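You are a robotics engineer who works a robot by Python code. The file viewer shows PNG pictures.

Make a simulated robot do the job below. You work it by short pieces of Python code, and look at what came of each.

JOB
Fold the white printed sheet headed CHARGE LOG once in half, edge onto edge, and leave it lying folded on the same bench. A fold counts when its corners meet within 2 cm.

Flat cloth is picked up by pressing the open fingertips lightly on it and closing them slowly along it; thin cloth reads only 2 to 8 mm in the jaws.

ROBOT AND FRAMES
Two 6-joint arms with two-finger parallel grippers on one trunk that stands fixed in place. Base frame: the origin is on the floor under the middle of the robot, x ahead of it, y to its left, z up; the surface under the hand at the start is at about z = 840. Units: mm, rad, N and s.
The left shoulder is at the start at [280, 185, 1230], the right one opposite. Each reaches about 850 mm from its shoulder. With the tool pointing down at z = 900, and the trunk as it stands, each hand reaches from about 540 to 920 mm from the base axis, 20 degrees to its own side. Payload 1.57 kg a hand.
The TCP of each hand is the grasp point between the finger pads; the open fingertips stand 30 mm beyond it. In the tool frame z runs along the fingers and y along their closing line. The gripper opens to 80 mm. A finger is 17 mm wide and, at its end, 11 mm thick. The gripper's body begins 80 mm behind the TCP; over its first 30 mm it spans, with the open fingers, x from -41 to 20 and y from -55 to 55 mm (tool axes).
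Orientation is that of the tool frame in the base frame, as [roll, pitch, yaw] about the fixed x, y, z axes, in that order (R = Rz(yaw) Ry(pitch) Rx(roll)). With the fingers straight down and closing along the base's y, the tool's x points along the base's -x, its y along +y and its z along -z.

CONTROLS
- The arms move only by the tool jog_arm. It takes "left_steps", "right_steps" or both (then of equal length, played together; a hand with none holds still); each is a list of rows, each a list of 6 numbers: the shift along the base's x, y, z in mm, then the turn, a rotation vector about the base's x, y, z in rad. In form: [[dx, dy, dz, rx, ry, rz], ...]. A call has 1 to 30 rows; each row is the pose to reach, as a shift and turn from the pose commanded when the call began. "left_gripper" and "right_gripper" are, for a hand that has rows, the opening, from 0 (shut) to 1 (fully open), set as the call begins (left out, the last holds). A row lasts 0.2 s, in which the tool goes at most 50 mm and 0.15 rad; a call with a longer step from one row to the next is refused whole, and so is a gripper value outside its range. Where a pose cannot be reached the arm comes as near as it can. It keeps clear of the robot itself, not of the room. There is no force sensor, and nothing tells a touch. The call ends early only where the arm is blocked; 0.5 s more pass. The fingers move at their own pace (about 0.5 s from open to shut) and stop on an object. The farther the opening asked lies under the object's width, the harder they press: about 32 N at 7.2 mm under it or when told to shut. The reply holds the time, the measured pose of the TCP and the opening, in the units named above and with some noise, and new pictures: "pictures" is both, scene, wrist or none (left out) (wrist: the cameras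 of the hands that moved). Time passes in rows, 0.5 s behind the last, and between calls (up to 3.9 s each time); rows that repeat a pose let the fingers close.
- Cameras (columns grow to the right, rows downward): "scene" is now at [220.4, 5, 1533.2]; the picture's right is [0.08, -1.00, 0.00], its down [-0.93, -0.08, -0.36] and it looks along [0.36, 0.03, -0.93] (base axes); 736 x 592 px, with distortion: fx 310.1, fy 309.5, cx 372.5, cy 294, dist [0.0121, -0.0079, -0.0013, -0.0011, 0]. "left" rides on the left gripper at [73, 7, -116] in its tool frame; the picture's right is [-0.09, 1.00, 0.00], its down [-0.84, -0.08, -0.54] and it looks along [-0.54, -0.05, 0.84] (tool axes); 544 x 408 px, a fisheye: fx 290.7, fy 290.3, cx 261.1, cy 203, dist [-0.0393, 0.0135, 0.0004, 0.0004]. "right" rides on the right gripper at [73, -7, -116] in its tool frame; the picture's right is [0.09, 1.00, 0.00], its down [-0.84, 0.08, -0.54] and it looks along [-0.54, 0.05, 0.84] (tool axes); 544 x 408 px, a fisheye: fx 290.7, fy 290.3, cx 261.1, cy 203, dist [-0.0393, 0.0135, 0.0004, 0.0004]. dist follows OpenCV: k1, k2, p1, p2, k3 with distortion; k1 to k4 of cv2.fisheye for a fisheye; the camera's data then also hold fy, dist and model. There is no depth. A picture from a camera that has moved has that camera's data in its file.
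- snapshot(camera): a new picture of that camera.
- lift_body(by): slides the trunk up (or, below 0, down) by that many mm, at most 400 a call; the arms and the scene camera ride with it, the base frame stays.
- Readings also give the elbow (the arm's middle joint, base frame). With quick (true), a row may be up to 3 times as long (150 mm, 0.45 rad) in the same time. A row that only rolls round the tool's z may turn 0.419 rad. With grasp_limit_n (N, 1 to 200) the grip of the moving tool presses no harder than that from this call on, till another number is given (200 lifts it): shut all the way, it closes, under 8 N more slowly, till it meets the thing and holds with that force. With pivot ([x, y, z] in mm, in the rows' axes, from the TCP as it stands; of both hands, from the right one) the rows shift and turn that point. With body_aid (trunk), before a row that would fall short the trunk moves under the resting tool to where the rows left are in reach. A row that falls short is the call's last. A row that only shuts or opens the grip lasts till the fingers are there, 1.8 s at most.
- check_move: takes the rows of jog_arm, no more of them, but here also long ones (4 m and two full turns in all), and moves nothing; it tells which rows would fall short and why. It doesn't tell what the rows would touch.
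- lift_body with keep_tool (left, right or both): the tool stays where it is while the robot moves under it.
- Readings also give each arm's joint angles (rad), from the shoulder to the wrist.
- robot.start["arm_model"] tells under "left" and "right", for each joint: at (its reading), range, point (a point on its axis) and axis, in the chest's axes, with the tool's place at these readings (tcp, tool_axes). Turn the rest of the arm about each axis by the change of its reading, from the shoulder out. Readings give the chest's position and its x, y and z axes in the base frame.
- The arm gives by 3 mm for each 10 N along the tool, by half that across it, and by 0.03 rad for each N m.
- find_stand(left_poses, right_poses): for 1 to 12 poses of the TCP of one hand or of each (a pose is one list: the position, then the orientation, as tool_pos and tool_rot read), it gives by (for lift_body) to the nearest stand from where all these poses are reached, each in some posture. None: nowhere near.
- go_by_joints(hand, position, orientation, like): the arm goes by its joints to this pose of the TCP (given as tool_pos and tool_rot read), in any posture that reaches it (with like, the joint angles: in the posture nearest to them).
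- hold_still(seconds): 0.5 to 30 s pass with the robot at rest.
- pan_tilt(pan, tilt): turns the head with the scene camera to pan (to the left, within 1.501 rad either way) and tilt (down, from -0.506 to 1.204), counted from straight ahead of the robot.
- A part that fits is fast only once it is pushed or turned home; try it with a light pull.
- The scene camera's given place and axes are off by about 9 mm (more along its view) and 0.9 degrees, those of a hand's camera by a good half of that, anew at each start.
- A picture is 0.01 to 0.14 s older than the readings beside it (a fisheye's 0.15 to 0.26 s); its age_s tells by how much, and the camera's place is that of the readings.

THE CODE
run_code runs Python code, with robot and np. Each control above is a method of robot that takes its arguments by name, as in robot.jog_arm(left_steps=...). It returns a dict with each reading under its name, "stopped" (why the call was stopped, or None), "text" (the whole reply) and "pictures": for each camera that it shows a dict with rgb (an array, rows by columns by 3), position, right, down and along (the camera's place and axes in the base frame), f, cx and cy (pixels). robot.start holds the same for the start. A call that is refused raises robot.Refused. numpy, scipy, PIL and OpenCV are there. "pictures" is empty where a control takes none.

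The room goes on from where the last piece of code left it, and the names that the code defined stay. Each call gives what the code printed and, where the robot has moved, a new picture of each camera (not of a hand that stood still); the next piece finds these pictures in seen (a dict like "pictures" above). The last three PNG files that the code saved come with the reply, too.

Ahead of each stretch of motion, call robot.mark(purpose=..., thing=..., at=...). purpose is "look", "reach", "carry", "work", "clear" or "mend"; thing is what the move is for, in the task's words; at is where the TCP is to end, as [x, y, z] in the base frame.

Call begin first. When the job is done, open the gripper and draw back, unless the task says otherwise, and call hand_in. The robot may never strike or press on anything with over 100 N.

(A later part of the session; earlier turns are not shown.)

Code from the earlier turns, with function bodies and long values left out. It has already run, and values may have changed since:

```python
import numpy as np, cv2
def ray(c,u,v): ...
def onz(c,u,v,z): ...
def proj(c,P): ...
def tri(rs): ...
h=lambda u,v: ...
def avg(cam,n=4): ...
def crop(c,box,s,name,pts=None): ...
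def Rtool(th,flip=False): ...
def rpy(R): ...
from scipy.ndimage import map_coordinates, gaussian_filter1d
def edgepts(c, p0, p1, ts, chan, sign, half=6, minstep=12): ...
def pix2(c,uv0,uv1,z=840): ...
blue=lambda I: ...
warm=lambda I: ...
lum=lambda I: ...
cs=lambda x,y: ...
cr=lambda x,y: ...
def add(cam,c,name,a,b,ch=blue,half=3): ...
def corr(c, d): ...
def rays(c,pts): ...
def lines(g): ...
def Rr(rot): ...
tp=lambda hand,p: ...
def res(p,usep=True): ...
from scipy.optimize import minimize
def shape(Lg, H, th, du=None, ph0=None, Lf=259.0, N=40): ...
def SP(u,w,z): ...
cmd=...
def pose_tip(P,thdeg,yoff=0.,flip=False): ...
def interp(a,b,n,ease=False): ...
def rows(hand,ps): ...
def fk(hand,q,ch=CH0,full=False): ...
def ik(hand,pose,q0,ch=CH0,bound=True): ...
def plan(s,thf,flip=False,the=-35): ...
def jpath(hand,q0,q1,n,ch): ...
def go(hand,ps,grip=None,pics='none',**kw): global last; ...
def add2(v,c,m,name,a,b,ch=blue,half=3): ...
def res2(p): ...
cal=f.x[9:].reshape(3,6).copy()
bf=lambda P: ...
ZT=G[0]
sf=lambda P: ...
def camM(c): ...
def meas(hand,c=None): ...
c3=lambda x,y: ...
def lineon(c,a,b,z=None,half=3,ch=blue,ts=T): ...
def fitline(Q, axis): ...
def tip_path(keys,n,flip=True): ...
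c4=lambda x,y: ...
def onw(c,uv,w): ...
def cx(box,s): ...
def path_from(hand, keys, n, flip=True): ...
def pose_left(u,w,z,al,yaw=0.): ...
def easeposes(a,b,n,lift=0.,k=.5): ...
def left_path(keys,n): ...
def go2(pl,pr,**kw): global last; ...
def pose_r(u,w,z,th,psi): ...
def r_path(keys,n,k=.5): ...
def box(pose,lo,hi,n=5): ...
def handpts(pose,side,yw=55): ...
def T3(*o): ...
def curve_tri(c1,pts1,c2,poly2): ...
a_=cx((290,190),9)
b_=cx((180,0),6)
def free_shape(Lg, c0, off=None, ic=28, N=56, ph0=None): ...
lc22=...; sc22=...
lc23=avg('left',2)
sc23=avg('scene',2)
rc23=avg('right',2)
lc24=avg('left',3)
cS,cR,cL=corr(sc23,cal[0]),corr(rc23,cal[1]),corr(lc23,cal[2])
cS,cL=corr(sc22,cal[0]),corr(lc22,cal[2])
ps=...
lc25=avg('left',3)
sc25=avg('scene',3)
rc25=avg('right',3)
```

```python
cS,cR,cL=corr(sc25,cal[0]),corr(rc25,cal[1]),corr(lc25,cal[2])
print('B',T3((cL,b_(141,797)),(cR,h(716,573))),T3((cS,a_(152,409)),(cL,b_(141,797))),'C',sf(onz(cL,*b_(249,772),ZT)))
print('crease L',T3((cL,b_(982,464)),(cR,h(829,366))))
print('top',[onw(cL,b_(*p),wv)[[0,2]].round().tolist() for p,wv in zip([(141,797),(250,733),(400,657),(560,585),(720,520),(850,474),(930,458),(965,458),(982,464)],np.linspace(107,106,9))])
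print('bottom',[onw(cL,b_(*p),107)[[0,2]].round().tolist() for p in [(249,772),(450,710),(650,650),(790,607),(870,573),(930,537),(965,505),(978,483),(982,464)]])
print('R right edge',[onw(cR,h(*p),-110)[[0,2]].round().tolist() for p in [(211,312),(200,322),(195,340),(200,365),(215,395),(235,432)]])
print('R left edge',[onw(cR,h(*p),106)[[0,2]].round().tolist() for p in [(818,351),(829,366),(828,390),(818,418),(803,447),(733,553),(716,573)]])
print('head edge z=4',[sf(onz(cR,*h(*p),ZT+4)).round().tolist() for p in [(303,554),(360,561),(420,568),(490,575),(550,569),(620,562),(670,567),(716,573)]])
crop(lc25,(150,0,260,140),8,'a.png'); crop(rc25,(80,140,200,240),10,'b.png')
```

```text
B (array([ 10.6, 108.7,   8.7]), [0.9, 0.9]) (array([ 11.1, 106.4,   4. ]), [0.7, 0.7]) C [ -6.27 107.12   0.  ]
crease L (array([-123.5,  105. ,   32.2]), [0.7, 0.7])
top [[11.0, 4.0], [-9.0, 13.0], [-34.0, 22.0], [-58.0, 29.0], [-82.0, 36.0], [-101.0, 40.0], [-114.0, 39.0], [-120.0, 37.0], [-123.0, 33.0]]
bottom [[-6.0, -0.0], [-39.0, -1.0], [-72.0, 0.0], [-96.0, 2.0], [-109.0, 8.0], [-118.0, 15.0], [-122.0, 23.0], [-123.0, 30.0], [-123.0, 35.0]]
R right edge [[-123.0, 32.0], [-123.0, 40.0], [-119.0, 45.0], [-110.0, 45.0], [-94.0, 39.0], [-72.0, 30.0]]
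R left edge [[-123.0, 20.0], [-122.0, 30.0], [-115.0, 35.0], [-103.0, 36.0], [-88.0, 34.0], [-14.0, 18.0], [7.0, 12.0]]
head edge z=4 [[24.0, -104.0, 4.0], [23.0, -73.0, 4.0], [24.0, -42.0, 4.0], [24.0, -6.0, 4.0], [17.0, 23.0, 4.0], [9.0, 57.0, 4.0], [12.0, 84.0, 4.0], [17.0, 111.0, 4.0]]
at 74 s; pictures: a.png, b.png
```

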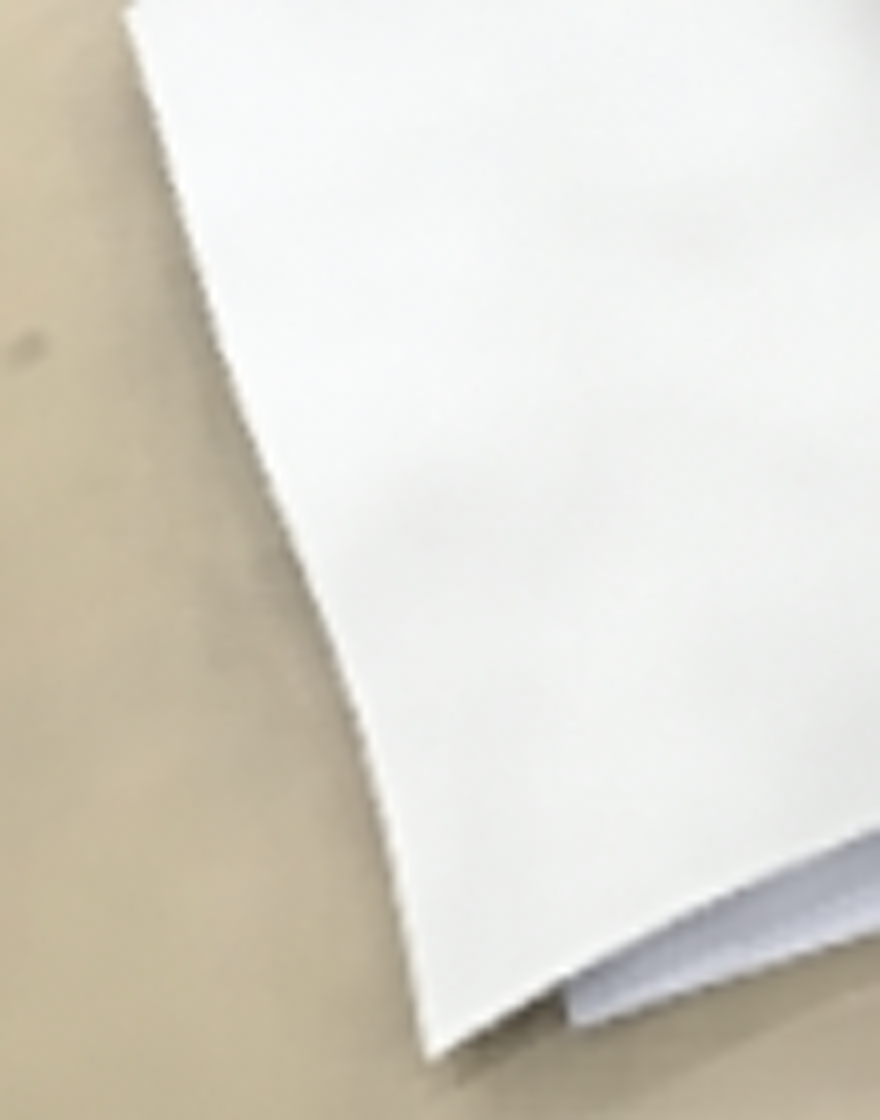

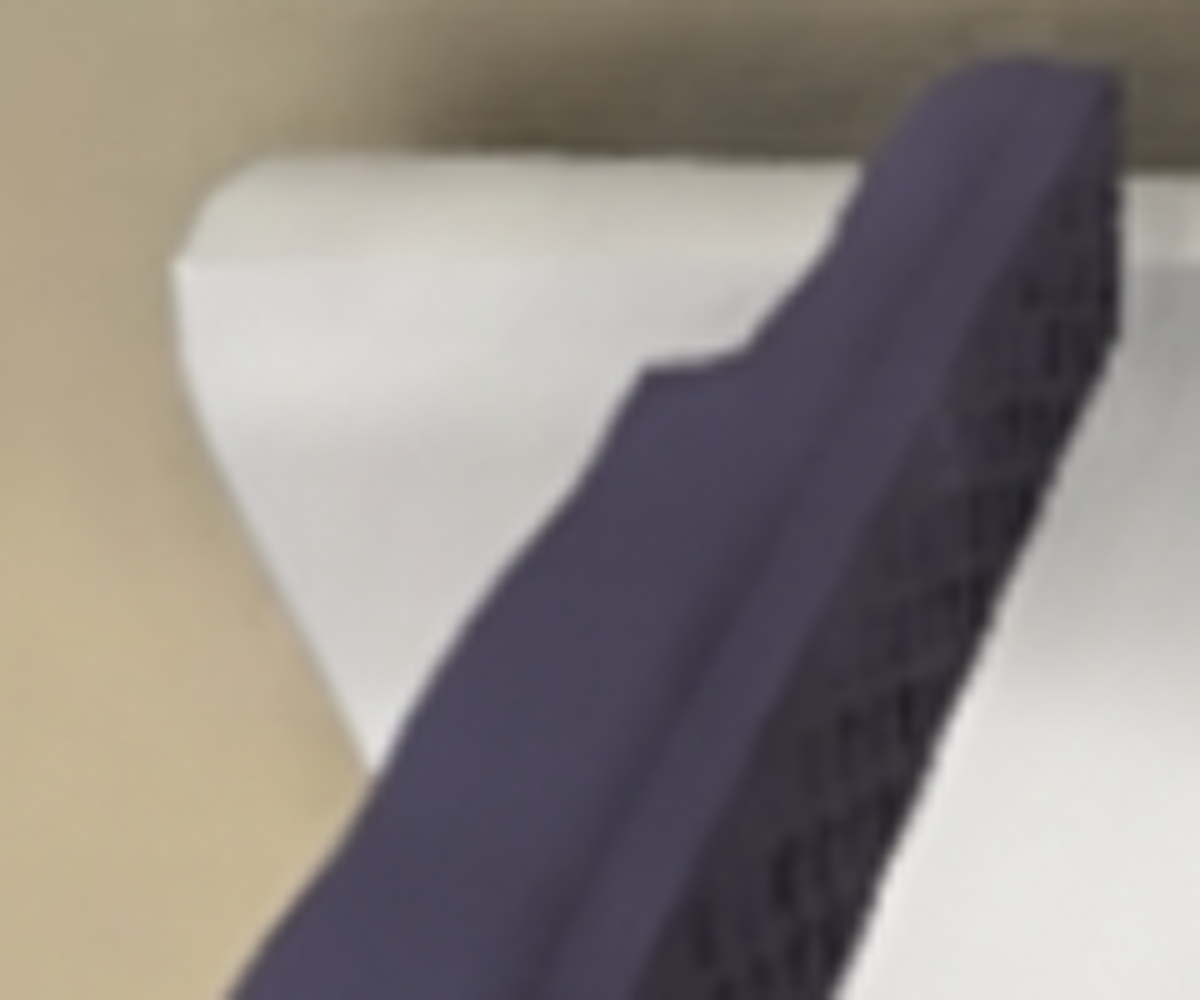

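```python
ps=[pose_r(u,-3,z,0,-90) for u,z in ((-120,51),(-106,50),(-98,45),(-96,38),(-97,32),(-99.5,28),(-103,26.5),(-107,26),(-111,26),(-114,26),(-115,26))]
t=robot.check_move(right_steps=rows('right',ps))['text']; print(t)
if 'every row' in t:
    robot.mark(purpose="mend",thing="roll the upper half of the CHARGE LOG sheet back onto the lower",at=[float(x) for x in ps[-1][0]])
    r=go('right',ps)
    robot.snapshot(camera='scene')
    lc26=avg('left',3); sc26=avg('scene',3); rc26=avg('right',3)
    crop(lc26,(180,0,400,160),6,'a.png'); crop(rc26,(0,0,544,408),2,'b.png'); crop(sc26,(290,190,430,290),9,'c.png')
```

```text
every row is in reach
stopped None t 76.4 pos [573.7  30.4 896. ] err [-1.86  0.94 -0.89] roterr [-0.46 -0.37 -2.98] open 79.7 q [-0.63  0.84  0.    2.09  0.    0.22 -0.04]
at 76 s; pictures: scene, right, a.png, b.png, c.png
```

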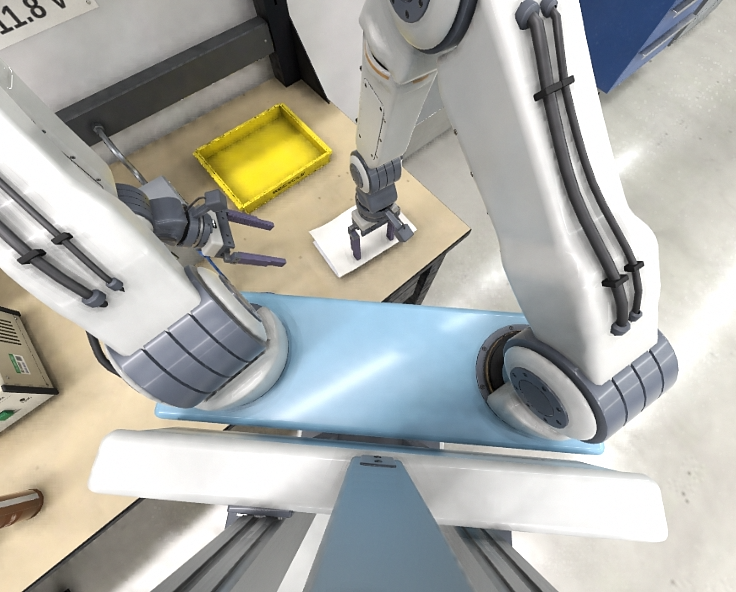

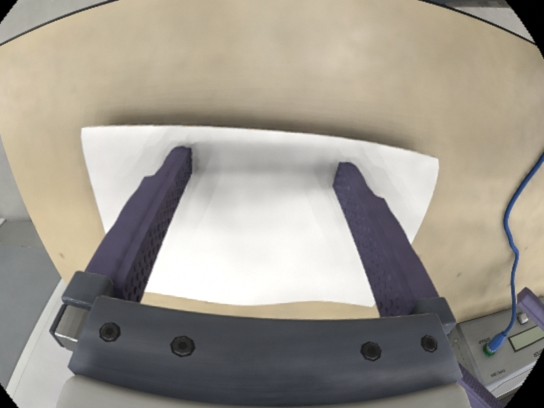

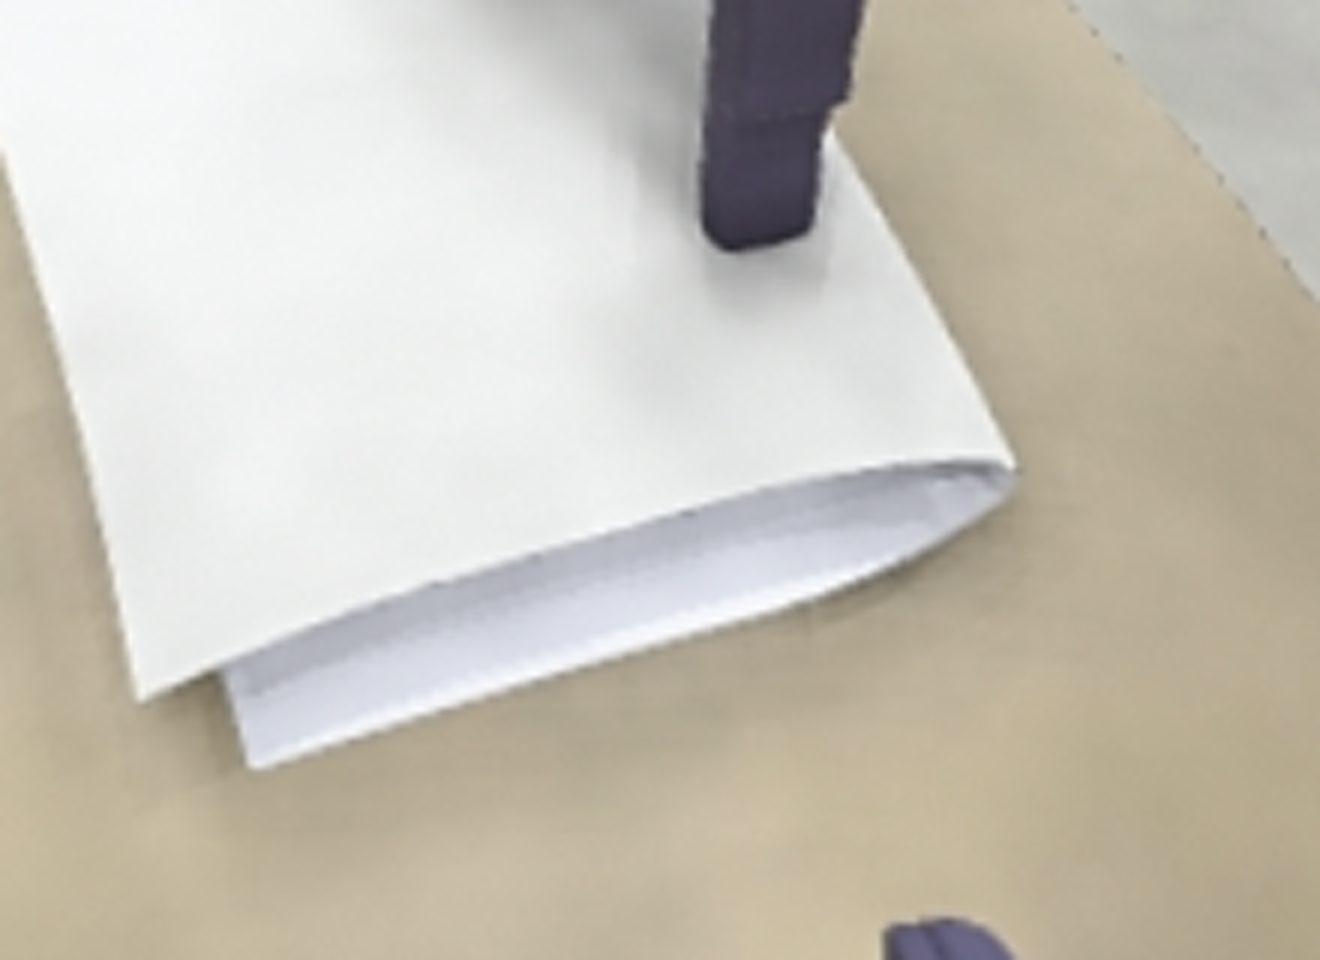

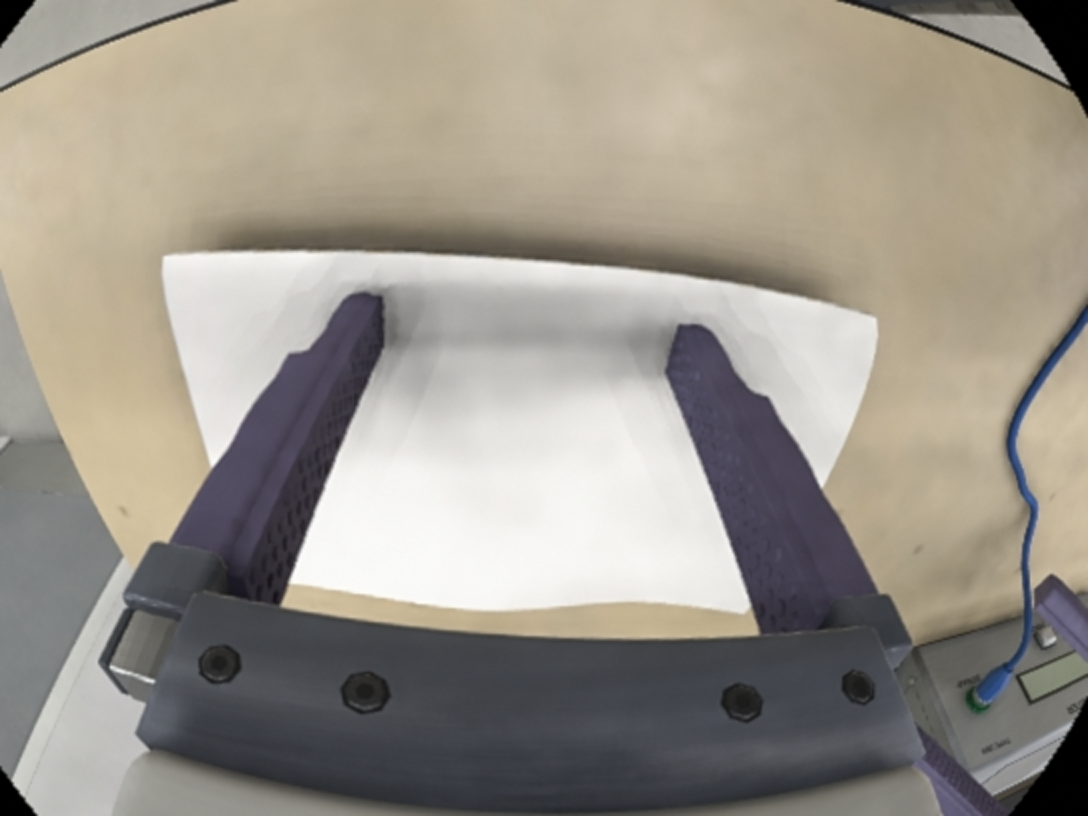

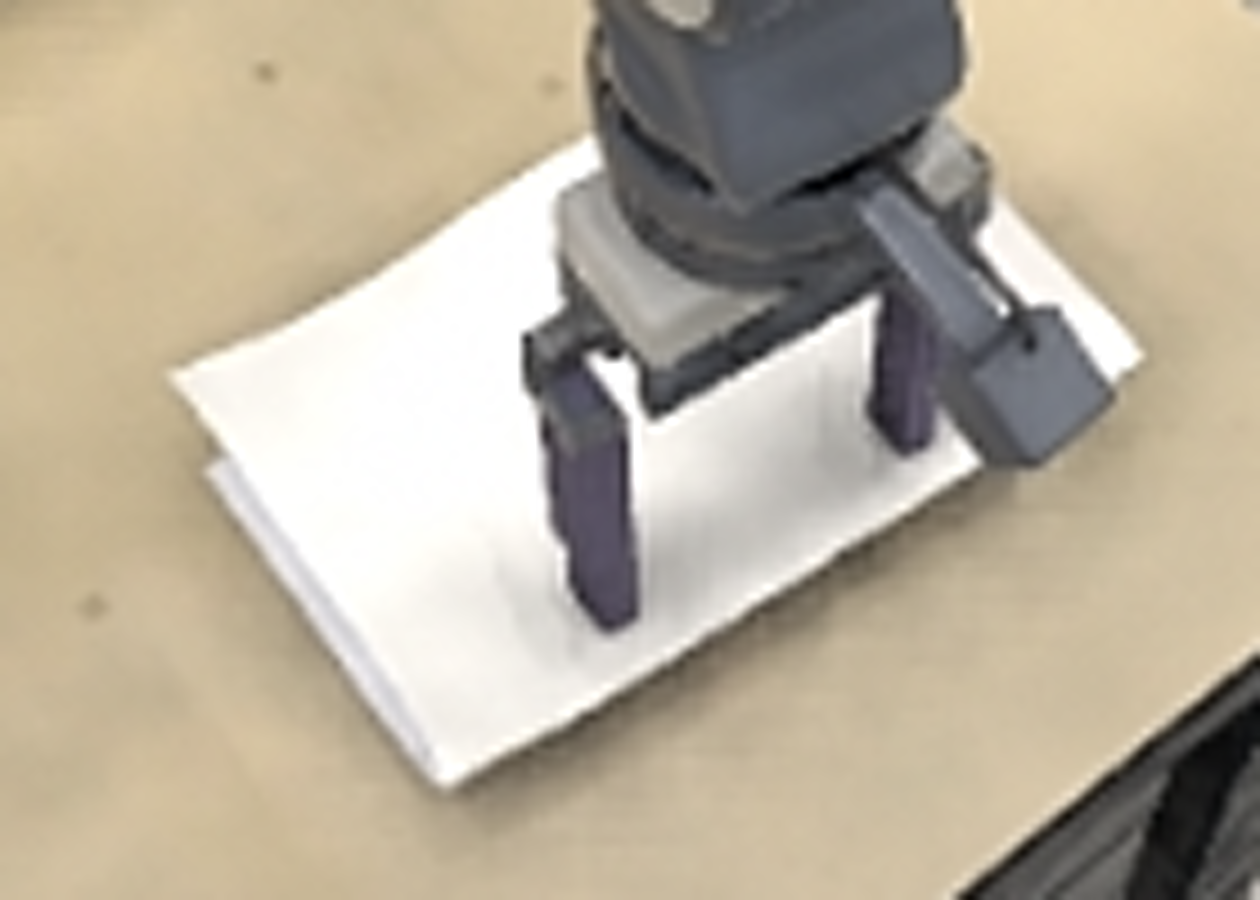

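```python
cS,cR,cL=corr(sc26,cal[0]),corr(rc26,cal[1]),corr(lc26,cal[2])
print('now B',T3((cL,b_(137,703)),(cR,h(745,614))),'crease',T3((cL,b_(1017,467)),(cR,h(877,320))),'C',sf(onz(cL,*b_(252,770),ZT)))
def chain(N,Lg,rest,off=None,ph0=None,law='lin'):
    ds=279.4/N; k=Lg**3/ds; ic=N//2; m=np.full(N,ds); m[-1]=ds/2
    fl=np.where(np.arange(1,N+1)>ic+1,1.5,0.)
    def En(ph,out=False):
        c,s=np.cos(ph),np.sin(ph); x=np.cumsum(c)*ds; z=np.cumsum(s)*ds
        d=np.diff(ph)+rest
        if law=='lin': e=.5*k*np.sum(d*d); M=k*d
        elif law=='sin': e=k*np.sum(1-np.cos(d)); M=k*np.sin(d)
        else: e=4*k*np.sum(1-np.cos(d/2)); M=2*k*np.sin(d/2)
        g=np.r_[0,M]-np.r_[M,0]; kk=600.; pen=np.minimum(z-fl,0); e+=(m*z).sum()+.5*kk*np.sum(pen**2); fz=m+kk*pen; fx=np.zeros(N)
        if off is not None: e+=50*(x[-1]-off)**2; fx[-1]=100*(x[-1]-off)
        g=g+ds*(c*np.cumsum(fz[::-1])[::-1]-s*np.cumsum(fx[::-1])[::-1])
        if out: return np.r_[0,x],np.r_[0,z],fx[-1],-(kk*pen)[ic+1:].sum(),e
        return e/1e4,g/1e4
    if ph0 is None: ph0=np.r_[np.full(ic-1,np.pi),1.9,0,np.full(N-ic-1,-.25)]
    r=minimize(En,ph0,jac=True,method='L-BFGS-B',options=dict(maxiter=6000,ftol=1e-15,gtol=1e-9)); return r.x,En(r.x,True)
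for law in('lin','half','sin'):
 for N in (8,10,12):
  for Lg,c0 in ((36,0),(42,0),(50,0),(60,0),(45,30),(55,60)):
    rest=np.zeros(N-1); rest[N//2-1]=np.radians(c0)
    p_,(x,z,_,Nn,e)=chain(N,Lg,rest,law=law)
    if x[-1]>-100: print(law,N,Lg,c0,'off %.0f zend %.0f crease (%.0f,%.0f) top %.0f'%(x[-1],z[-1],x[N//2],z[N//2],z.max()),np.degrees(-np.diff(p_)).round()[N//2-3:N//2+2])
```

```text
now B (array([  4.8, 103.8,  29.4]), [0.9, 0.9]) crease (array([-132.5,  104. ,   26.1]), [0.5, 0.5]) C [ -6.8  106.95   0.  ]
lin 8 36 0 off -9 zend 1 crease (-140,-0) top 20 [ -0.   1. 145.  52.  -5.]
lin 8 42 0 off 48 zend 1 crease (-87,30) top 30 [  1. 121.  72.  12. -14.]
lin 8 45 30 off -9 zend 1 crease (-139,6) top 26 [ -0.  10. 135.  48.   6.]
lin 8 55 60 off -5 zend 1 crease (-138,12) top 28 [  0.  20. 133.  36.   9.]
lin 10 36 0 off 31 zend 1 crease (-104,27) top 27 [  1. 106.  81.  20. -10.]
lin 10 42 0 off -65 zend 1 crease (-140,-0) top 38 [-0.  0. 43. 94. 55.]
lin 10 50 0 off -25 zend 1 crease (-134,16) top 45 [ 0. 35. 77. 61. 30.]
lin 10 45 30 off -6 zend 1 crease (-135,15) top 31 [  0.  32. 113.  45.  13.]
lin 10 55 60 off -6 zend 1 crease (-137,13) top 28 [  1.  27. 119.  36.  15.]
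lin 12 36 0 off 1 zend 1 crease (-130,19) top 31 [ 1. 54. 95. 48. 12.]
lin 12 42 0 off -67 zend 1 crease (-140,-0) top 38 [-0.  1. 36. 77. 61.]
lin 12 50 0 off -37 zend 1 crease (-137,11) top 46 [ 1. 29. 61. 61. 39.]
lin 12 45 30 off -8 zend 1 crease (-135,13) top 31 [ 1. 35. 98. 46. 20.]
lin 12 55 60 off -8 zend 1 crease (-137,11) top 30 [  1.  28. 110.  35.  19.]
half 8 36 0 off -2 zend 1 crease (-140,-0) top 9 [ -0.   0. 165.  26. -12.]
half 8 42 0 off -7 zend 1 crease (-140,-0) top 18 [ -0.   1. 149.  44.  -1.]
half 8 50 0 off -16 zend 1 crease (-137,13) top 39 [ -0.  23. 111.  57.  17.]
half 8 45 30 off -5 zend 1 crease (-140,3) top 18 [ -0.   6. 149.  39.  -0.]
half 8 55 60 off -5 zend 1 crease (-138,11) top 26 [ -0.  18. 136.  35.   8.]
half 10 36 0 off -7 zend 1 crease (-139,4) top 20 [ -0.   9. 137.  48.   4.]
half 10 42 0 off -6 zend 1 crease (-135,16) top 32 [  0.  34. 109.  51.  12.]
half 10 50 0 off -22 zend 1 crease (-135,15) top 43 [ 0. 34. 82. 60. 28.]
half 10 60 0 off 12 zend 1 crease (-109,41) top 54 [27. 62. 62. 38. 19.]
half 10 45 30 off -5 zend 1 crease (-136,13) top 28 [  0.  29. 119.  43.  11.]
half 10 55 60 off -5 zend 1 crease (-137,12) top 28 [  1.  27. 120.  35.  14.]
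half 12 36 0 off -3 zend 1 crease (-134,15) top 28 [  0.  40. 106.  49.  11.]
half 12 42 0 off -66 zend 1 crease (-140,-0) top 36 [-0.  0. 34. 81. 61.]
half 12 50 0 off -37 zend 1 crease (-137,10) top 45 [ 1. 27. 62. 63. 38.]
half 12 45 30 off -7 zend 1 crease (-136,13) top 29 [  1.  34. 102.  45.  19.]
half 12 55 60 off -7 zend 1 crease (-137,11) top 29 [  1.  28. 111.  34.  18.]
sin 8 36 0 off -0 zend 1 crease (-140,-0) top 1 [  0.  -0. 180.  -2.   2.]
sin 8 42 0 off -0 zend 1 crease (-140,-0) top 1 [  0.  -0. 180.  -2.   2.]
sin 8 50 0 off -0 zend 1 crease (-140,-0) top 1 [  0.  -0. 180.  -2.   2.]
sin 8 60 0 off -0 zend 1 crease (-140,-0) top 1 [  0.  -0. 180.  -2.   2.]
sin 8 45 30 off -0 zend 1 crease (-140,-0) top 1 [ -0.   0. 178.   2.   0.]
sin 8 55 60 off -1 zend 1 crease (-140,3) top 11 [ -0.   5. 162.  21.  -1.]
sin 10 36 0 off -0 zend 1 crease (-140,-0) top 1 [ -0.  -0. 180.  -3.   3.]
sin 10 42 0 off -0 zend 1 crease (-140,-0) top 1 [ -0.  -0. 180.  -3.   3.]
sin 10 50 0 off -0 zend 1 crease (-140,-0) top 1 [ -0.  -0. 180.  -3.   3.]
sin 10 60 0 off -0 zend 1 crease (-140,-0) top 1 [ -0.   0. 179.  -1.   2.]
sin 10 45 30 off -0 zend 1 crease (-140,-0) top 3 [ -0.   1. 174.   9.  -3.]
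sin 10 55 60 off -4 zend 1 crease (-137,11) top 24 [  0.  23. 129.  32.  11.]
sin 12 36 0 off -0 zend 1 crease (-140,-0) top 1 [ -0.  -0. 180.  -3.   3.]
sin 12 42 0 off -0 zend 1 crease (-140,-0) top 1 [ -0.  -0. 180.  -3.   3.]
sin 12 50 0 off -12 zend 1 crease (-136,12) top 34 [ 1. 32. 94. 47. 22.]
sin 12 45 30 off -2 zend 1 crease (-138,9) top 18 [  0.  22. 134.  31.   9.]
sin 12 55 60 off -6 zend 1 crease (-137,11) top 27 [  1.  27. 115.  33.  17.]
at 76 s; pictures: none, as the robot has not moved
```

```python
def trace(c,poly,half=4,step=6):
    I=blue(c['rgb'].astype(float)); poly=np.array(poly,float); out=[]
    for a,b in zip(poly,poly[1:]):
        L=np.linalg.norm(b-a); d=(b-a)/L; n=np.array([-d[1],d[0]])
        for t in np.arange(0,L,step):
            s=np.arange(-half,half+.01,.1); xy=a+d*t+s[:,None]*n
            v=np.mean([map_coordinates(I,[(xy+k*d)[:,1],(xy+k*d)[:,0]],order=3,prefilter=False,mode='nearest') for k in(-1,0,1)],0)
            g=np.abs(np.gradient(gaussian_filter1d(v,4))); out.append(a+d*t+s[g.argmax()]*n)
    return np.array(out)
crop(lc26,(150,0,260,140),6,'a.png')
c8=cx((150,0),8)
cL,cR=corr(lc25,cal[2]),corr(rc25,cal[1])
Lp_=trace(lc25,[c8(130,15),c8(220,340),c8(330,630),c8(385,820),c8(428,1050)],step=9); Rp_=trace(rc25,[h(305,554),h(490,575),h(620,562),h(716,573)])
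print('free',[p for p,e in curve_tri(cL,Lp_,cR,Rp_) if e<1])
cL,cR=corr(lc26,cal[2]),corr(rc26,cal[1])
Lp_=trace(lc26,[(176.5,3),b_(0,150),b_(60,345),b_(100,500),b_(135,690)],step=9); Rp_=trace(rc26,[h(292,585),h(490,610),h(630,602),h(745,614)])
print('now',[p for p,e in curve_tri(cL,Lp_,cR,Rp_) if e<1])
Lp_=trace(lc26,[b_(1015,462),b_(835,135)],step=9); Rp_=trace(rc26,[h(166,256),h(350,251),h(550,262),h(720,283),h(875,319)])
print('crease now',[p for p,e in curve_tri(cL,Lp_,cR,Rp_) if e<1])
print('right edge now',[onw(cR,h(*p),-110)[[0,2]].round().tolist() for p in [(164,256),(162,275),(168,310),(180,360),(195,415),(211,468)]])
```

```text
free [[20.0, -99.0, 8.0], [19.0, -78.0, 8.0], [17.0, -57.0, 9.0], [16.0, -38.0, 10.0], [15.0, -20.0, 12.0], [14.0, -9.0, 12.0], [13.0, 5.0, 11.0], [12.0, 17.0, 10.0], [11.0, 28.0, 8.0], [10.0, 40.0, 6.0], [10.0, 43.0, 6.0], [9.0, 54.0, 4.0], [9.0, 65.0, 4.0], [9.0, 74.0, 6.0], [9.0, 85.0, 7.0], [9.0, 96.0, 9.0], [10.0, 105.0, 9.0]]
now [[7.0, -63.0, 27.0], [6.0, -43.0, 28.0], [5.0, -24.0, 30.0], [5.0, -17.0, 30.0], [4.0, -2.0, 30.0], [4.0, 11.0, 29.0], [3.0, 22.0, 27.0], [3.0, 31.0, 26.0], [3.0, 42.0, 24.0], [3.0, 53.0, 24.0], [3.0, 64.0, 24.0], [3.0, 76.0, 26.0], [3.0, 87.0, 28.0], [4.0, 98.0, 30.0]]
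crease now [[-133.0, 102.0, 24.0], [-134.0, 92.0, 23.0], [-134.0, 81.0, 22.0], [-134.0, 71.0, 22.0], [-135.0, 60.0, 21.0], [-135.0, 48.0, 21.0], [-135.0, 37.0, 21.0]]
right edge now [[-135.0, 33.0], [-130.0, 35.0], [-119.0, 35.0], [-101.0, 33.0], [-80.0, 32.0], [-56.0, 30.0]]
at 76 s; pictures: a.png
```

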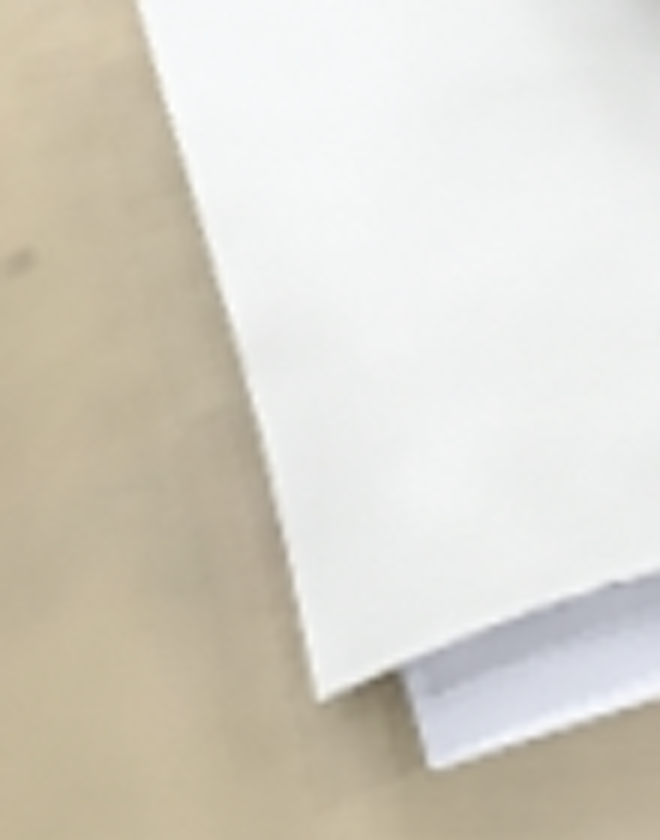

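```python
def rep(N,Lg,rs,offs=(20,10,0,-10)):
    rest=np.zeros(N-1); m=N//2-1
    for k,v in rs.items(): rest[m+k]=np.radians(v)
    p_,(x,z,_,Nn,e)=chain(N,Lg,rest)
    s='N%d Lg%d %s: off %.0f zend %.0f crease (%.0f,%.0f) top %.0f N %.0f %s'%(N,Lg,rs,x[-1],z[-1],x[N//2],z[N//2],z.max(),Nn,np.degrees(-np.diff(p_)).round()[m-2:m+3])
    for o in offs:
        _,(x,z,fx,Nn,e)=chain(N,Lg,rest,o,p_); s+=' | %d: H%.0f N%.0f z%.0f'%(o,fx,Nn,z[-1])
    print(s)
for N,Lg in ((8,77),(10,71),(10,60),(12,70)):
    for rs in ({0:80},{0:110},{-1:35,0:65},{-1:50,0:65},{-1:50,0:80},{-1:50,0:65,1:30},{-1:50,0:65,1:50},{-1:50,0:65,1:65},{-1:50,0:80,1:80}): rep(N,Lg,rs)
```

```text
N8 Lg77 {0: 80}: off -273 zend 1 crease (-136,-0) top 13 N 6 [ -9. -21.  42. -21.  -9.] | 20: H53 N-0 z196 | 10: H49 N-0 z196 | 0: H45 N-0 z195 | -10: H41 N-0 z193
N8 Lg77 {0: 110}: off -2 zend 1 crease (-138,9) top 19 N 7 [  0.  15. 148.  21.   8.] | 20: H-229 N-0 z20 | 10: H-225 N-0 z13 | 0: H-60 N2 z1 | -10: H130 N17 z1
N8 Lg77 {-1: 35, 0: 65}: off 14 zend 1 crease (-119,32) top 37 N 2 [  2.  66. 105.  22.   9.] | 20: H-26 N1 z1 | 10: H27 N6 z1 | 0: H87 N17 z1 | -10: H131 N25 z1
N8 Lg77 {-1: 50, 0: 65}: off 24 zend 1 crease (-110,35) top 36 N 15 [ 2. 79. 98. 16.  6.] | 20: H23 N18 z1 | 10: H87 N30 z1 | 0: H133 N40 z1 | -10: H165 N48 z1
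N8 Lg77 {-1: 50, 0: 80}: off 20 zend 1 crease (-115,33) top 33 N 22 [  1.  73. 109.  13.   4.] | 20: H-0 N22 z1 | 10: H89 N37 z1 | 0: H150 N50 z1 | -10: H187 N60 z1
N8 Lg77 {-1: 50, 0: 65, 1: 30}: off 11 zend 1 crease (-117,33) top 44 N 24 [ 1. 69. 91. 42.  3.] | 20: H-57 N14 z1 | 10: H8 N25 z1 | 0: H63 N36 z1 | -10: H107 N46 z1
N8 Lg77 {-1: 50, 0: 65, 1: 50}: off 2 zend 1 crease (-121,31) top 49 N 30 [ 0. 62. 86. 59.  1.] | 20: H-105 N12 z1 | 10: H-48 N21 z1 | 0: H8 N32 z1 | -10: H58 N43 z1
N8 Lg77 {-1: 50, 0: 65, 1: 65}: off -7 zend 1 crease (-124,29) top 52 N 35 [ 0. 56. 82. 72. -0.] | 20: H-140 N9 z1 | 10: H-91 N17 z1 | 0: H-35 N28 z1 | -10: H17 N39 z1
N8 Lg77 {-1: 50, 0: 80, 1: 80}: off -13 zend 1 crease (-129,25) top 50 N 52 [-0. 46. 87. 80. -5.] | 20: H-211 N10 z1 | 10: H-153 N21 z1 | 0: H-86 N34 z1 | -10: H-20 N47 z1
N10 Lg71 {0: 80}: off -6 zend 16 crease (-137,11) top 32 N -0 [  1.  22. 120.  28.  15.] | 20: H-145 N-0 z18 | 10: H-107 N-0 z16 | 0: H-44 N-0 z13 | -10: H15 N-0 z39
N10 Lg71 {0: 110}: off -2 zend 1 crease (-139,8) top 18 N 16 [  1.  16. 143.  20.  10.] | 20: H-227 N-0 z15 | 10: H-211 N-0 z8 | 0: H-63 N11 z1 | -10: H113 N25 z1
N10 Lg71 {-1: 35, 0: 65}: off 12 zend 1 crease (-121,29) top 35 N 14 [ 7. 63. 99. 20. 10.] | 20: H-44 N9 z1 | 10: H12 N15 z1 | 0: H67 N22 z1 | -10: H110 N30 z1
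N10 Lg71 {-1: 50, 0: 65}: off 20 zend 1 crease (-115,31) top 33 N 24 [ 6. 76. 93. 16.  6.] | 20: H-2 N24 z1 | 10: H61 N31 z1 | 0: H113 N42 z1 | -10: H143 N50 z1
N10 Lg71 {-1: 50, 0: 80}: off 16 zend 1 crease (-121,27) top 28 N 28 [  1.  71. 106.  13.   5.] | 20: H-36 N25 z1 | 10: H66 N38 z1 | 0: H134 N51 z1 | -10: H166 N61 z1
N10 Lg71 {-1: 50, 0: 65, 1: 30}: off 8 zend 1 crease (-123,26) top 38 N 31 [ 1. 67. 88. 42.  4.] | 20: H-78 N21 z1 | 10: H-14 N28 z1 | 0: H60 N41 z1 | -10: H110 N52 z1
N10 Lg71 {-1: 50, 0: 65, 1: 50}: off 1 zend 1 crease (-126,24) top 41 N 37 [ 0. 60. 82. 59.  2.] | 20: H-131 N18 z1 | 10: H-74 N25 z1 | 0: H8 N39 z1 | -10: H74 N51 z1
N10 Lg71 {-1: 50, 0: 65, 1: 65}: off -5 zend 1 crease (-128,23) top 43 N 42 [ 0. 55. 78. 71. -0.] | 20: H-170 N15 z1 | 10: H-117 N23 z1 | 0: H-38 N35 z1 | -10: H37 N49 z1
N10 Lg71 {-1: 50, 0: 80, 1: 80}: off -9 zend 1 crease (-131,20) top 41 N 56 [-1. 46. 85. 79. -5.] | 20: H-248 N14 z1 | 10: H-194 N25 z1 | 0: H-92 N41 z1 | -10: H6 N57 z1
N10 Lg60 {0: 80}: off -4 zend 1 crease (-137,11) top 24 N 20 [  1.  23. 128.  29.  13.] | 20: H-118 N3 z1 | 10: H-107 N7 z1 | 0: H-44 N16 z1 | -10: H39 N24 z1
N10 Lg60 {0: 110}: off -1 zend 1 crease (-139,7) top 15 N 31 [  0.  14. 149.  20.   6.] | 20: H-187 N-0 z2 | 10: H-199 N7 z1 | 0: H-36 N29 z1 | -10: H98 N38 z1
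N10 Lg60 {-1: 35, 0: 65}: off 12 zend 1 crease (-124,25) top 30 N 30 [  1.  64. 105.  21.   7.] | 20: H-36 N27 z1 | 10: H12 N32 z1 | 0: H60 N39 z1 | -10: H83 N43 z1
N10 Lg60 {-1: 50, 0: 65}: off 20 zend 1 crease (-117,28) top 28 N 37 [ 1. 80. 99. 15.  3.] | 20: H-1 N36 z1 | 10: H61 N45 z1 | 0: H90 N51 z1 | -10: H104 N56 z1
N10 Lg60 {-1: 50, 0: 80}: off 17 zend 1 crease (-120,27) top 27 N 40 [  1.  73. 110.  12.   1.] | 20: H-28 N37 z1 | 10: H65 N48 z1 | 0: H108 N57 z1 | -10: H120 N62 z1
N10 Lg60 {-1: 50, 0: 65, 1: 30}: off 11 zend 1 crease (-122,26) top 35 N 42 [ 0. 69. 92. 41. -0.] | 20: H-57 N35 z1 | 10: H5 N42 z1 | 0: H54 N50 z1 | -10: H83 N56 z1
N10 Lg60 {-1: 50, 0: 65, 1: 50}: off 3 zend 1 crease (-125,24) top 39 N 45 [ 0. 61. 87. 58. -2.] | 20: H-92 N34 z1 | 10: H-38 N40 z1 | 0: H16 N47 z1 | -10: H58 N54 z1
N10 Lg60 {-1: 50, 0: 65, 1: 65}: off -3 zend 1 crease (-128,23) top 41 N 47 [-0. 55. 83. 71. -3.] | 20: H-117 N32 z1 | 10: H-70 N37 z1 | 0: H-16 N44 z1 | -10: H30 N52 z1
N10 Lg60 {-1: 50, 0: 80, 1: 80}: off -9 zend 1 crease (-132,19) top 39 N 55 [-1. 45. 90. 79. -8.] | 20: H-172 N32 z1 | 10: H-120 N39 z1 | 0: H-56 N47 z1 | -10: H6 N55 z1
N12 Lg70 {0: 80}: off -5 zend 3 crease (-136,15) top 31 N -0 [  8.  24. 115.  26.  16.] | 20: H-131 N-0 z17 | 10: H-112 N-0 z14 | 0: H-39 N-0 z9 | -10: H34 N3 z1
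N12 Lg70 {0: 110}: off -2 zend 1 crease (-138,8) top 19 N 16 [  2.  17. 138.  19.  11.] | 20: H-217 N-0 z14 | 10: H-223 N-0 z7 | 0: H-56 N12 z1 | -10: H108 N26 z1
N12 Lg70 {-1: 35, 0: 65}: off 10 zend 1 crease (-124,26) top 32 N 15 [11. 60. 94. 19. 11.] | 20: H-76 N6 z1 | 10: H0 N15 z1 | 0: H61 N22 z1 | -10: H104 N28 z1
N12 Lg70 {-1: 50, 0: 65}: off 16 zend 1 crease (-119,27) top 30 N 24 [ 9. 73. 89. 15.  8.] | 20: H-34 N20 z1 | 10: H49 N30 z1 | 0: H106 N38 z1 | -10: H142 N48 z1
N12 Lg70 {-1: 50, 0: 80}: off 14 zend 1 crease (-123,24) top 26 N 30 [  5.  68. 101.  13.   6.] | 20: H-76 N22 z1 | 10: H43 N34 z1 | 0: H132 N50 z1 | -10: H168 N61 z1
N12 Lg70 {-1: 50, 0: 65, 1: 30}: off 6 zend 1 crease (-126,22) top 33 N 32 [ 2. 65. 84. 42.  5.] | 20: H-123 N17 z1 | 10: H-30 N28 z1 | 0: H62 N42 z1 | -10: H125 N55 z1
N12 Lg70 {-1: 50, 0: 65, 1: 50}: off 1 zend 1 crease (-128,20) top 35 N 39 [ 1. 59. 79. 58.  3.] | 20: H-188 N14 z1 | 10: H-97 N26 z1 | 0: H6 N40 z1 | -10: H100 N57 z1
N12 Lg70 {-1: 50, 0: 65, 1: 65}: off -4 zend 1 crease (-130,19) top 37 N 45 [ 0. 55. 75. 71.  0.] | 20: H-237 N10 z1 | 10: H-150 N23 z1 | 0: H-49 N37 z1 | -10: H65 N56 z1
N12 Lg70 {-1: 50, 0: 80, 1: 80}: off -7 zend 1 crease (-132,17) top 35 N 60 [-1. 47. 83. 79. -5.] | 20: H-329 N8 z1 | 10: H-244 N25 z1 | 0: H-115 N44 z1 | -10: H36 N64 z1
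at 76 s; pictures: none, as the robot has not moved
```

```python
ps=[pose_r(u,-3,z,0,-90) for u,z in ((-118,23),(-122.5,18),(-126.5,12.5),(-129,7.5),(-130,4),(-130,2.5))]
robot.mark(purpose="mend",thing="hold the crease of the CHARGE LOG sheet flat",at=[float(x) for x in ps[-1][0]])
r=go('right',ps)
lc27=avg('left',2); rc27=avg('right',2)
robot.hold_still(seconds=25)
lc28=avg('left',2); rc28=avg('right',2)
crop(lc27,(180,0,400,160),5,'a.png'); crop(lc28,(180,0,400,160),5,'b.png'); crop(rc28,(0,0,544,408),2,'c.png')
```

```text
stopped None t 78.0 pos [562.6  21.2 871.7] err [-1.21  1.07 -1.69] roterr [-1.71  1.2   0.02] open 79.7 q [-0.63  0.9   0.    2.12 -0.    0.13 -0.04]
at 103 s; pictures: scene, right, a.png, b.png, c.png
```

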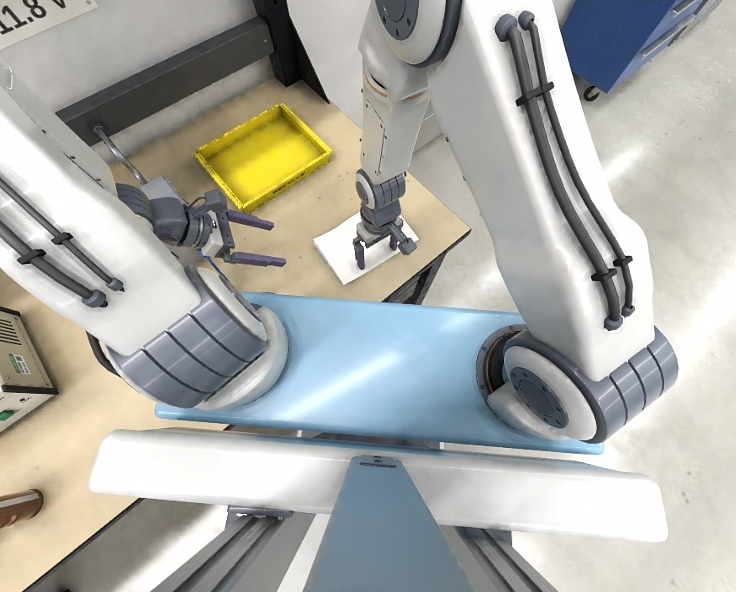

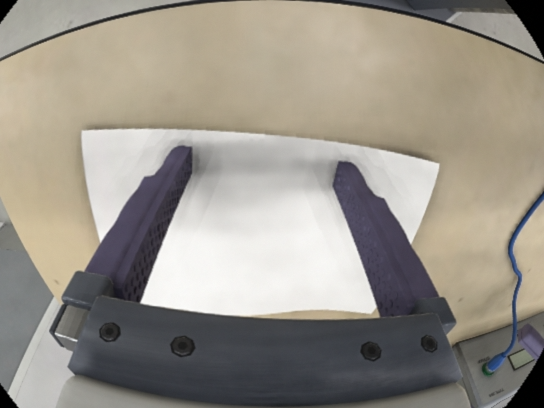

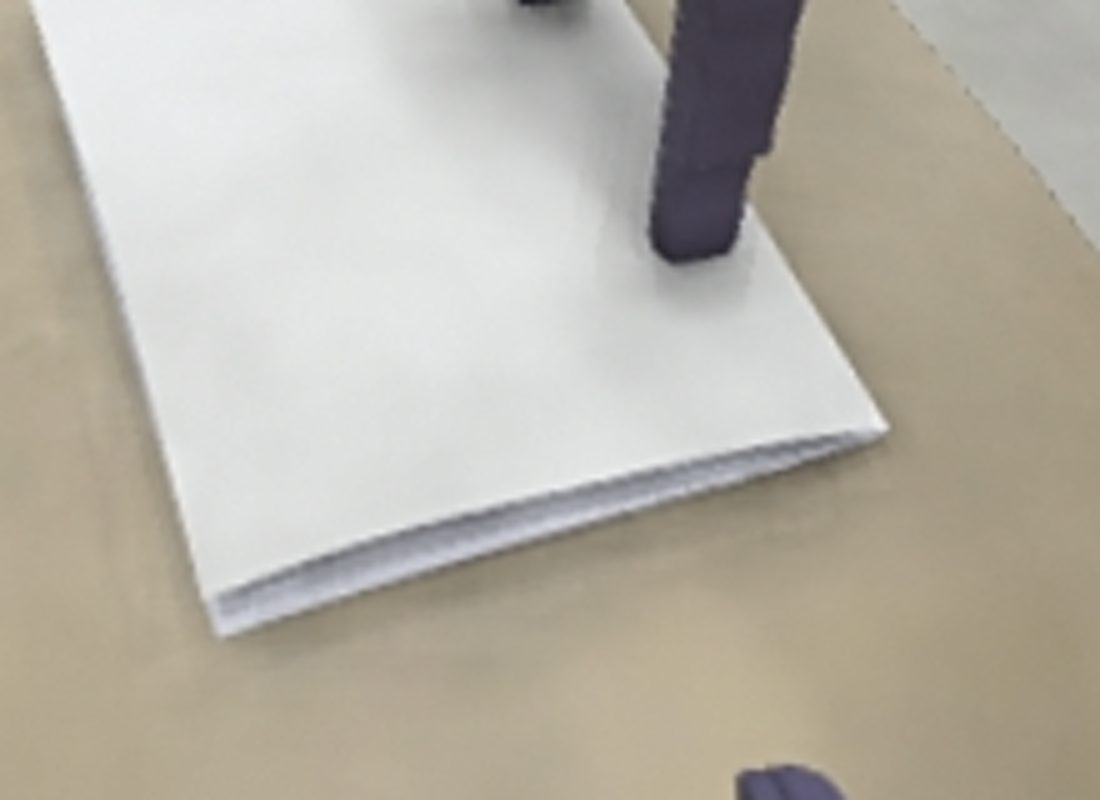

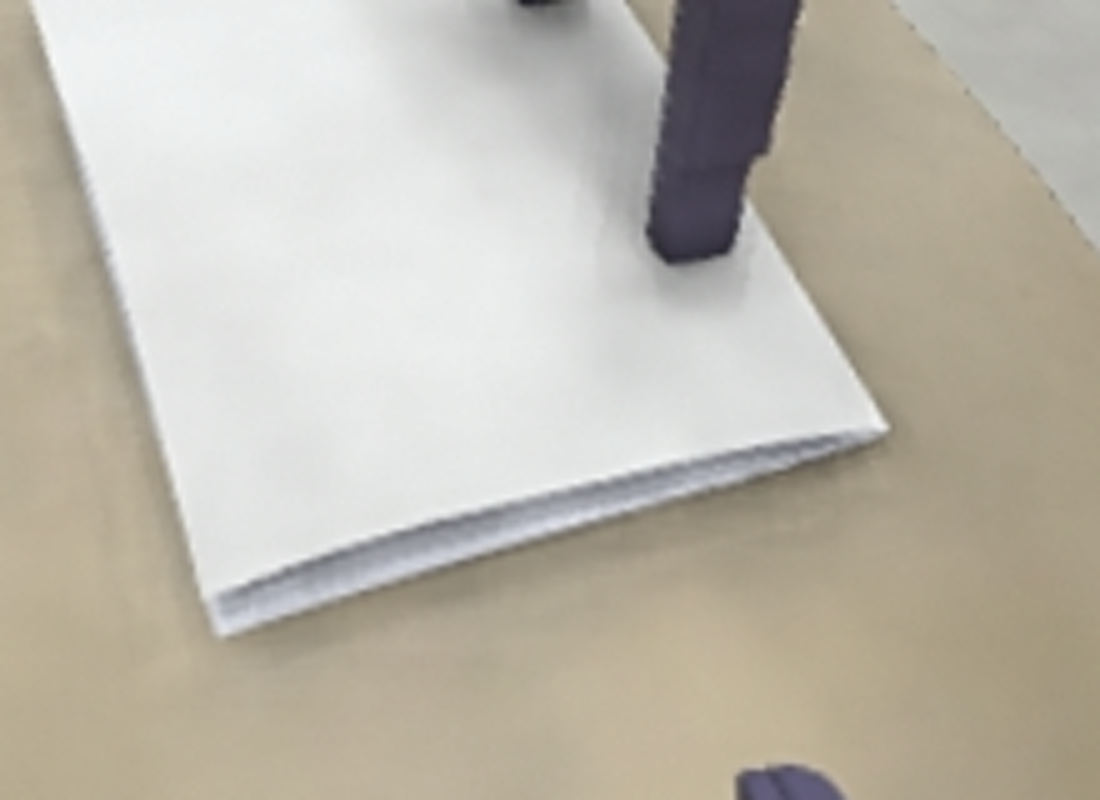

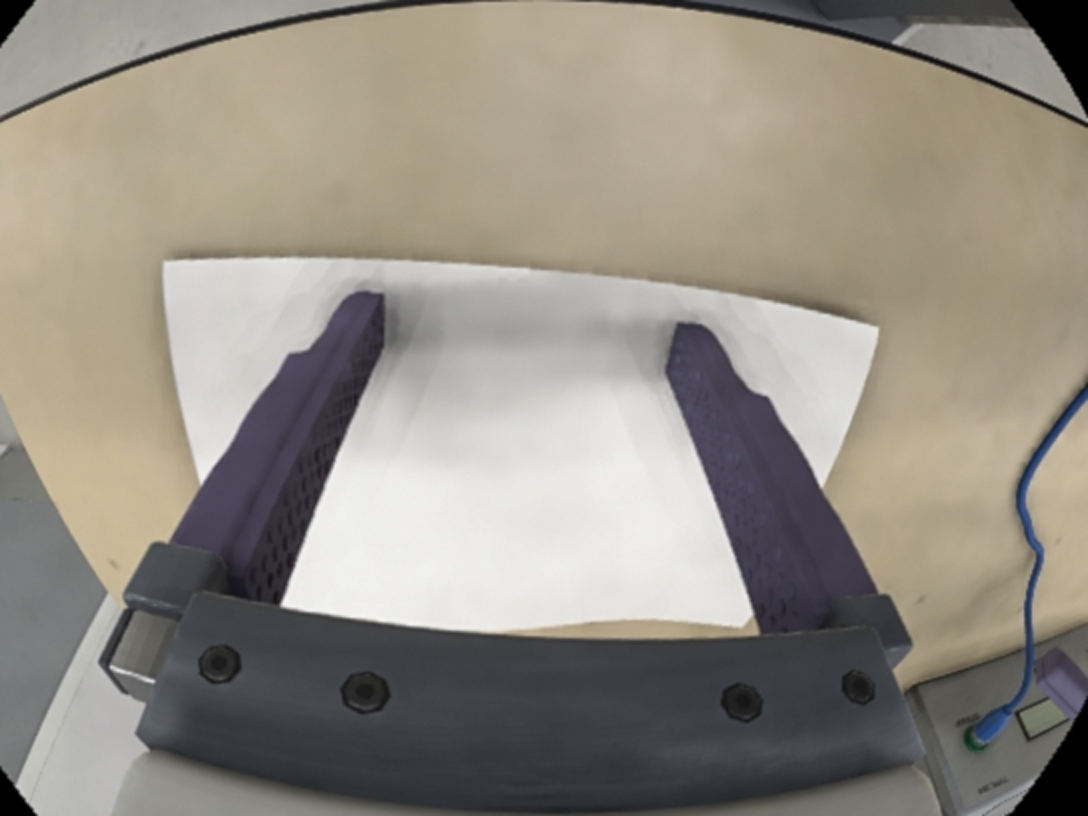

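```python
cR,cL=corr(rc28,cal[1]),corr(lc28,cal[2]); b5=cx((180,0),5)
p,R=meas('right',rc28); print('tips',sf(p+R@[0,0,30]))
Rp_=trace(rc28,[h(166,262),h(350,259),h(550,269),h(720,292),h(876,326)],step=18)
print([sf(onz(cR,*q,ZT+1.5)).round(1)[:2].tolist() for q in Rp_])
print('crease left end',T3((cL,b5(889,428)),(cR,h(878,327))),'B',T3((cL,b5(211,596)),(cR,h(745,626))),'C',sf(onz(cL,*b5(221,636),ZT)))
print('top',[onw(cL,b5(*p),106)[[0,2]].round().tolist() for p in [(211,596),(300,560),(400,530),(500,504),(600,480),(700,455),(800,435),(860,427),(889,428)]])
print('bottom',[onw(cL,b5(*p),107)[[0,2]].round().tolist() for p in [(221,636),(400,580),(600,521),(700,492),(800,461),(889,428)]])
print('right edge',[onw(cR,h(*p),-110)[[0,2]].round().tolist() for p in [(164,262),(166,300),(172,345),(182,400),(198,470)]])
```

```text
tips [-129.24   -2.48    3.42]
[[-146.9, -113.3], [-147.3, -99.7], [-147.8, -87.2], [-147.9, -75.5], [-148.1, -64.4], [-148.3, -53.9], [-148.4, -52.7], [-148.3, -42.6], [-148.4, -32.8], [-148.5, -23.2], [-148.7, -13.7], [-148.7, -4.2], [-148.8, 1.1], [-149.0, 10.7], [-148.9, 20.5], [-148.9, 30.6], [-149.0, 41.0], [-148.8, 49.3], [-148.5, 60.7], [-148.1, 72.9], [-147.5, 86.0], [-146.7, 100.3]]
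crease left end (array([-147.1,  103.9,    5.7]), [0.9, 0.9]) B (array([ -9.9, 103.6,  12.3]), [0.4, 0.4]) C [ -9.09 106.55   0.  ]
top [[-10.0, 16.0], [-27.0, 19.0], [-46.0, 19.0], [-64.0, 18.0], [-83.0, 17.0], [-103.0, 17.0], [-123.0, 16.0], [-137.0, 14.0], [-144.0, 11.0]]
bottom [[-9.0, 1.0], [-44.0, 1.0], [-84.0, 2.0], [-104.0, 4.0], [-125.0, 7.0], [-143.0, 13.0]]
right edge [[-149.0, 7.0], [-137.0, 9.0], [-123.0, 10.0], [-104.0, 12.0], [-76.0, 13.0]]
at 103 s; pictures: none, as the robot has not moved
```

```python
import inspect
from PIL import Image
print(cmd)
for c in ['scene','left','right']:
    r=robot.snapshot(camera=c)
    Image.fromarray(r['pictures'][c]['rgb']).resize((r['pictures'][c]['rgb'].shape[1]*2,r['pictures'][c]['rgb'].shape[0]*2),Image.LANCZOS).save(f'now_{c}.png')
print(r['text'])
```

```text
{'right': (array([563.81,  20.13, 873.39]), array([[-0.78, -0.62,  0.  ],
       [-0.62,  0.78,  0.  ],
       [ 0.  ,  0.  , -1.  ]])), 'left': (array([523.46, 244.62, 954.11]), array([[ 0.33, -0.9 ,  0.29],
       [-0.68, -0.44, -0.59],
       [ 0.66,  0.  , -0.75]]))}
taken
at 103 s; pictures: now_scene.png, now_left.png, now_right.png
```

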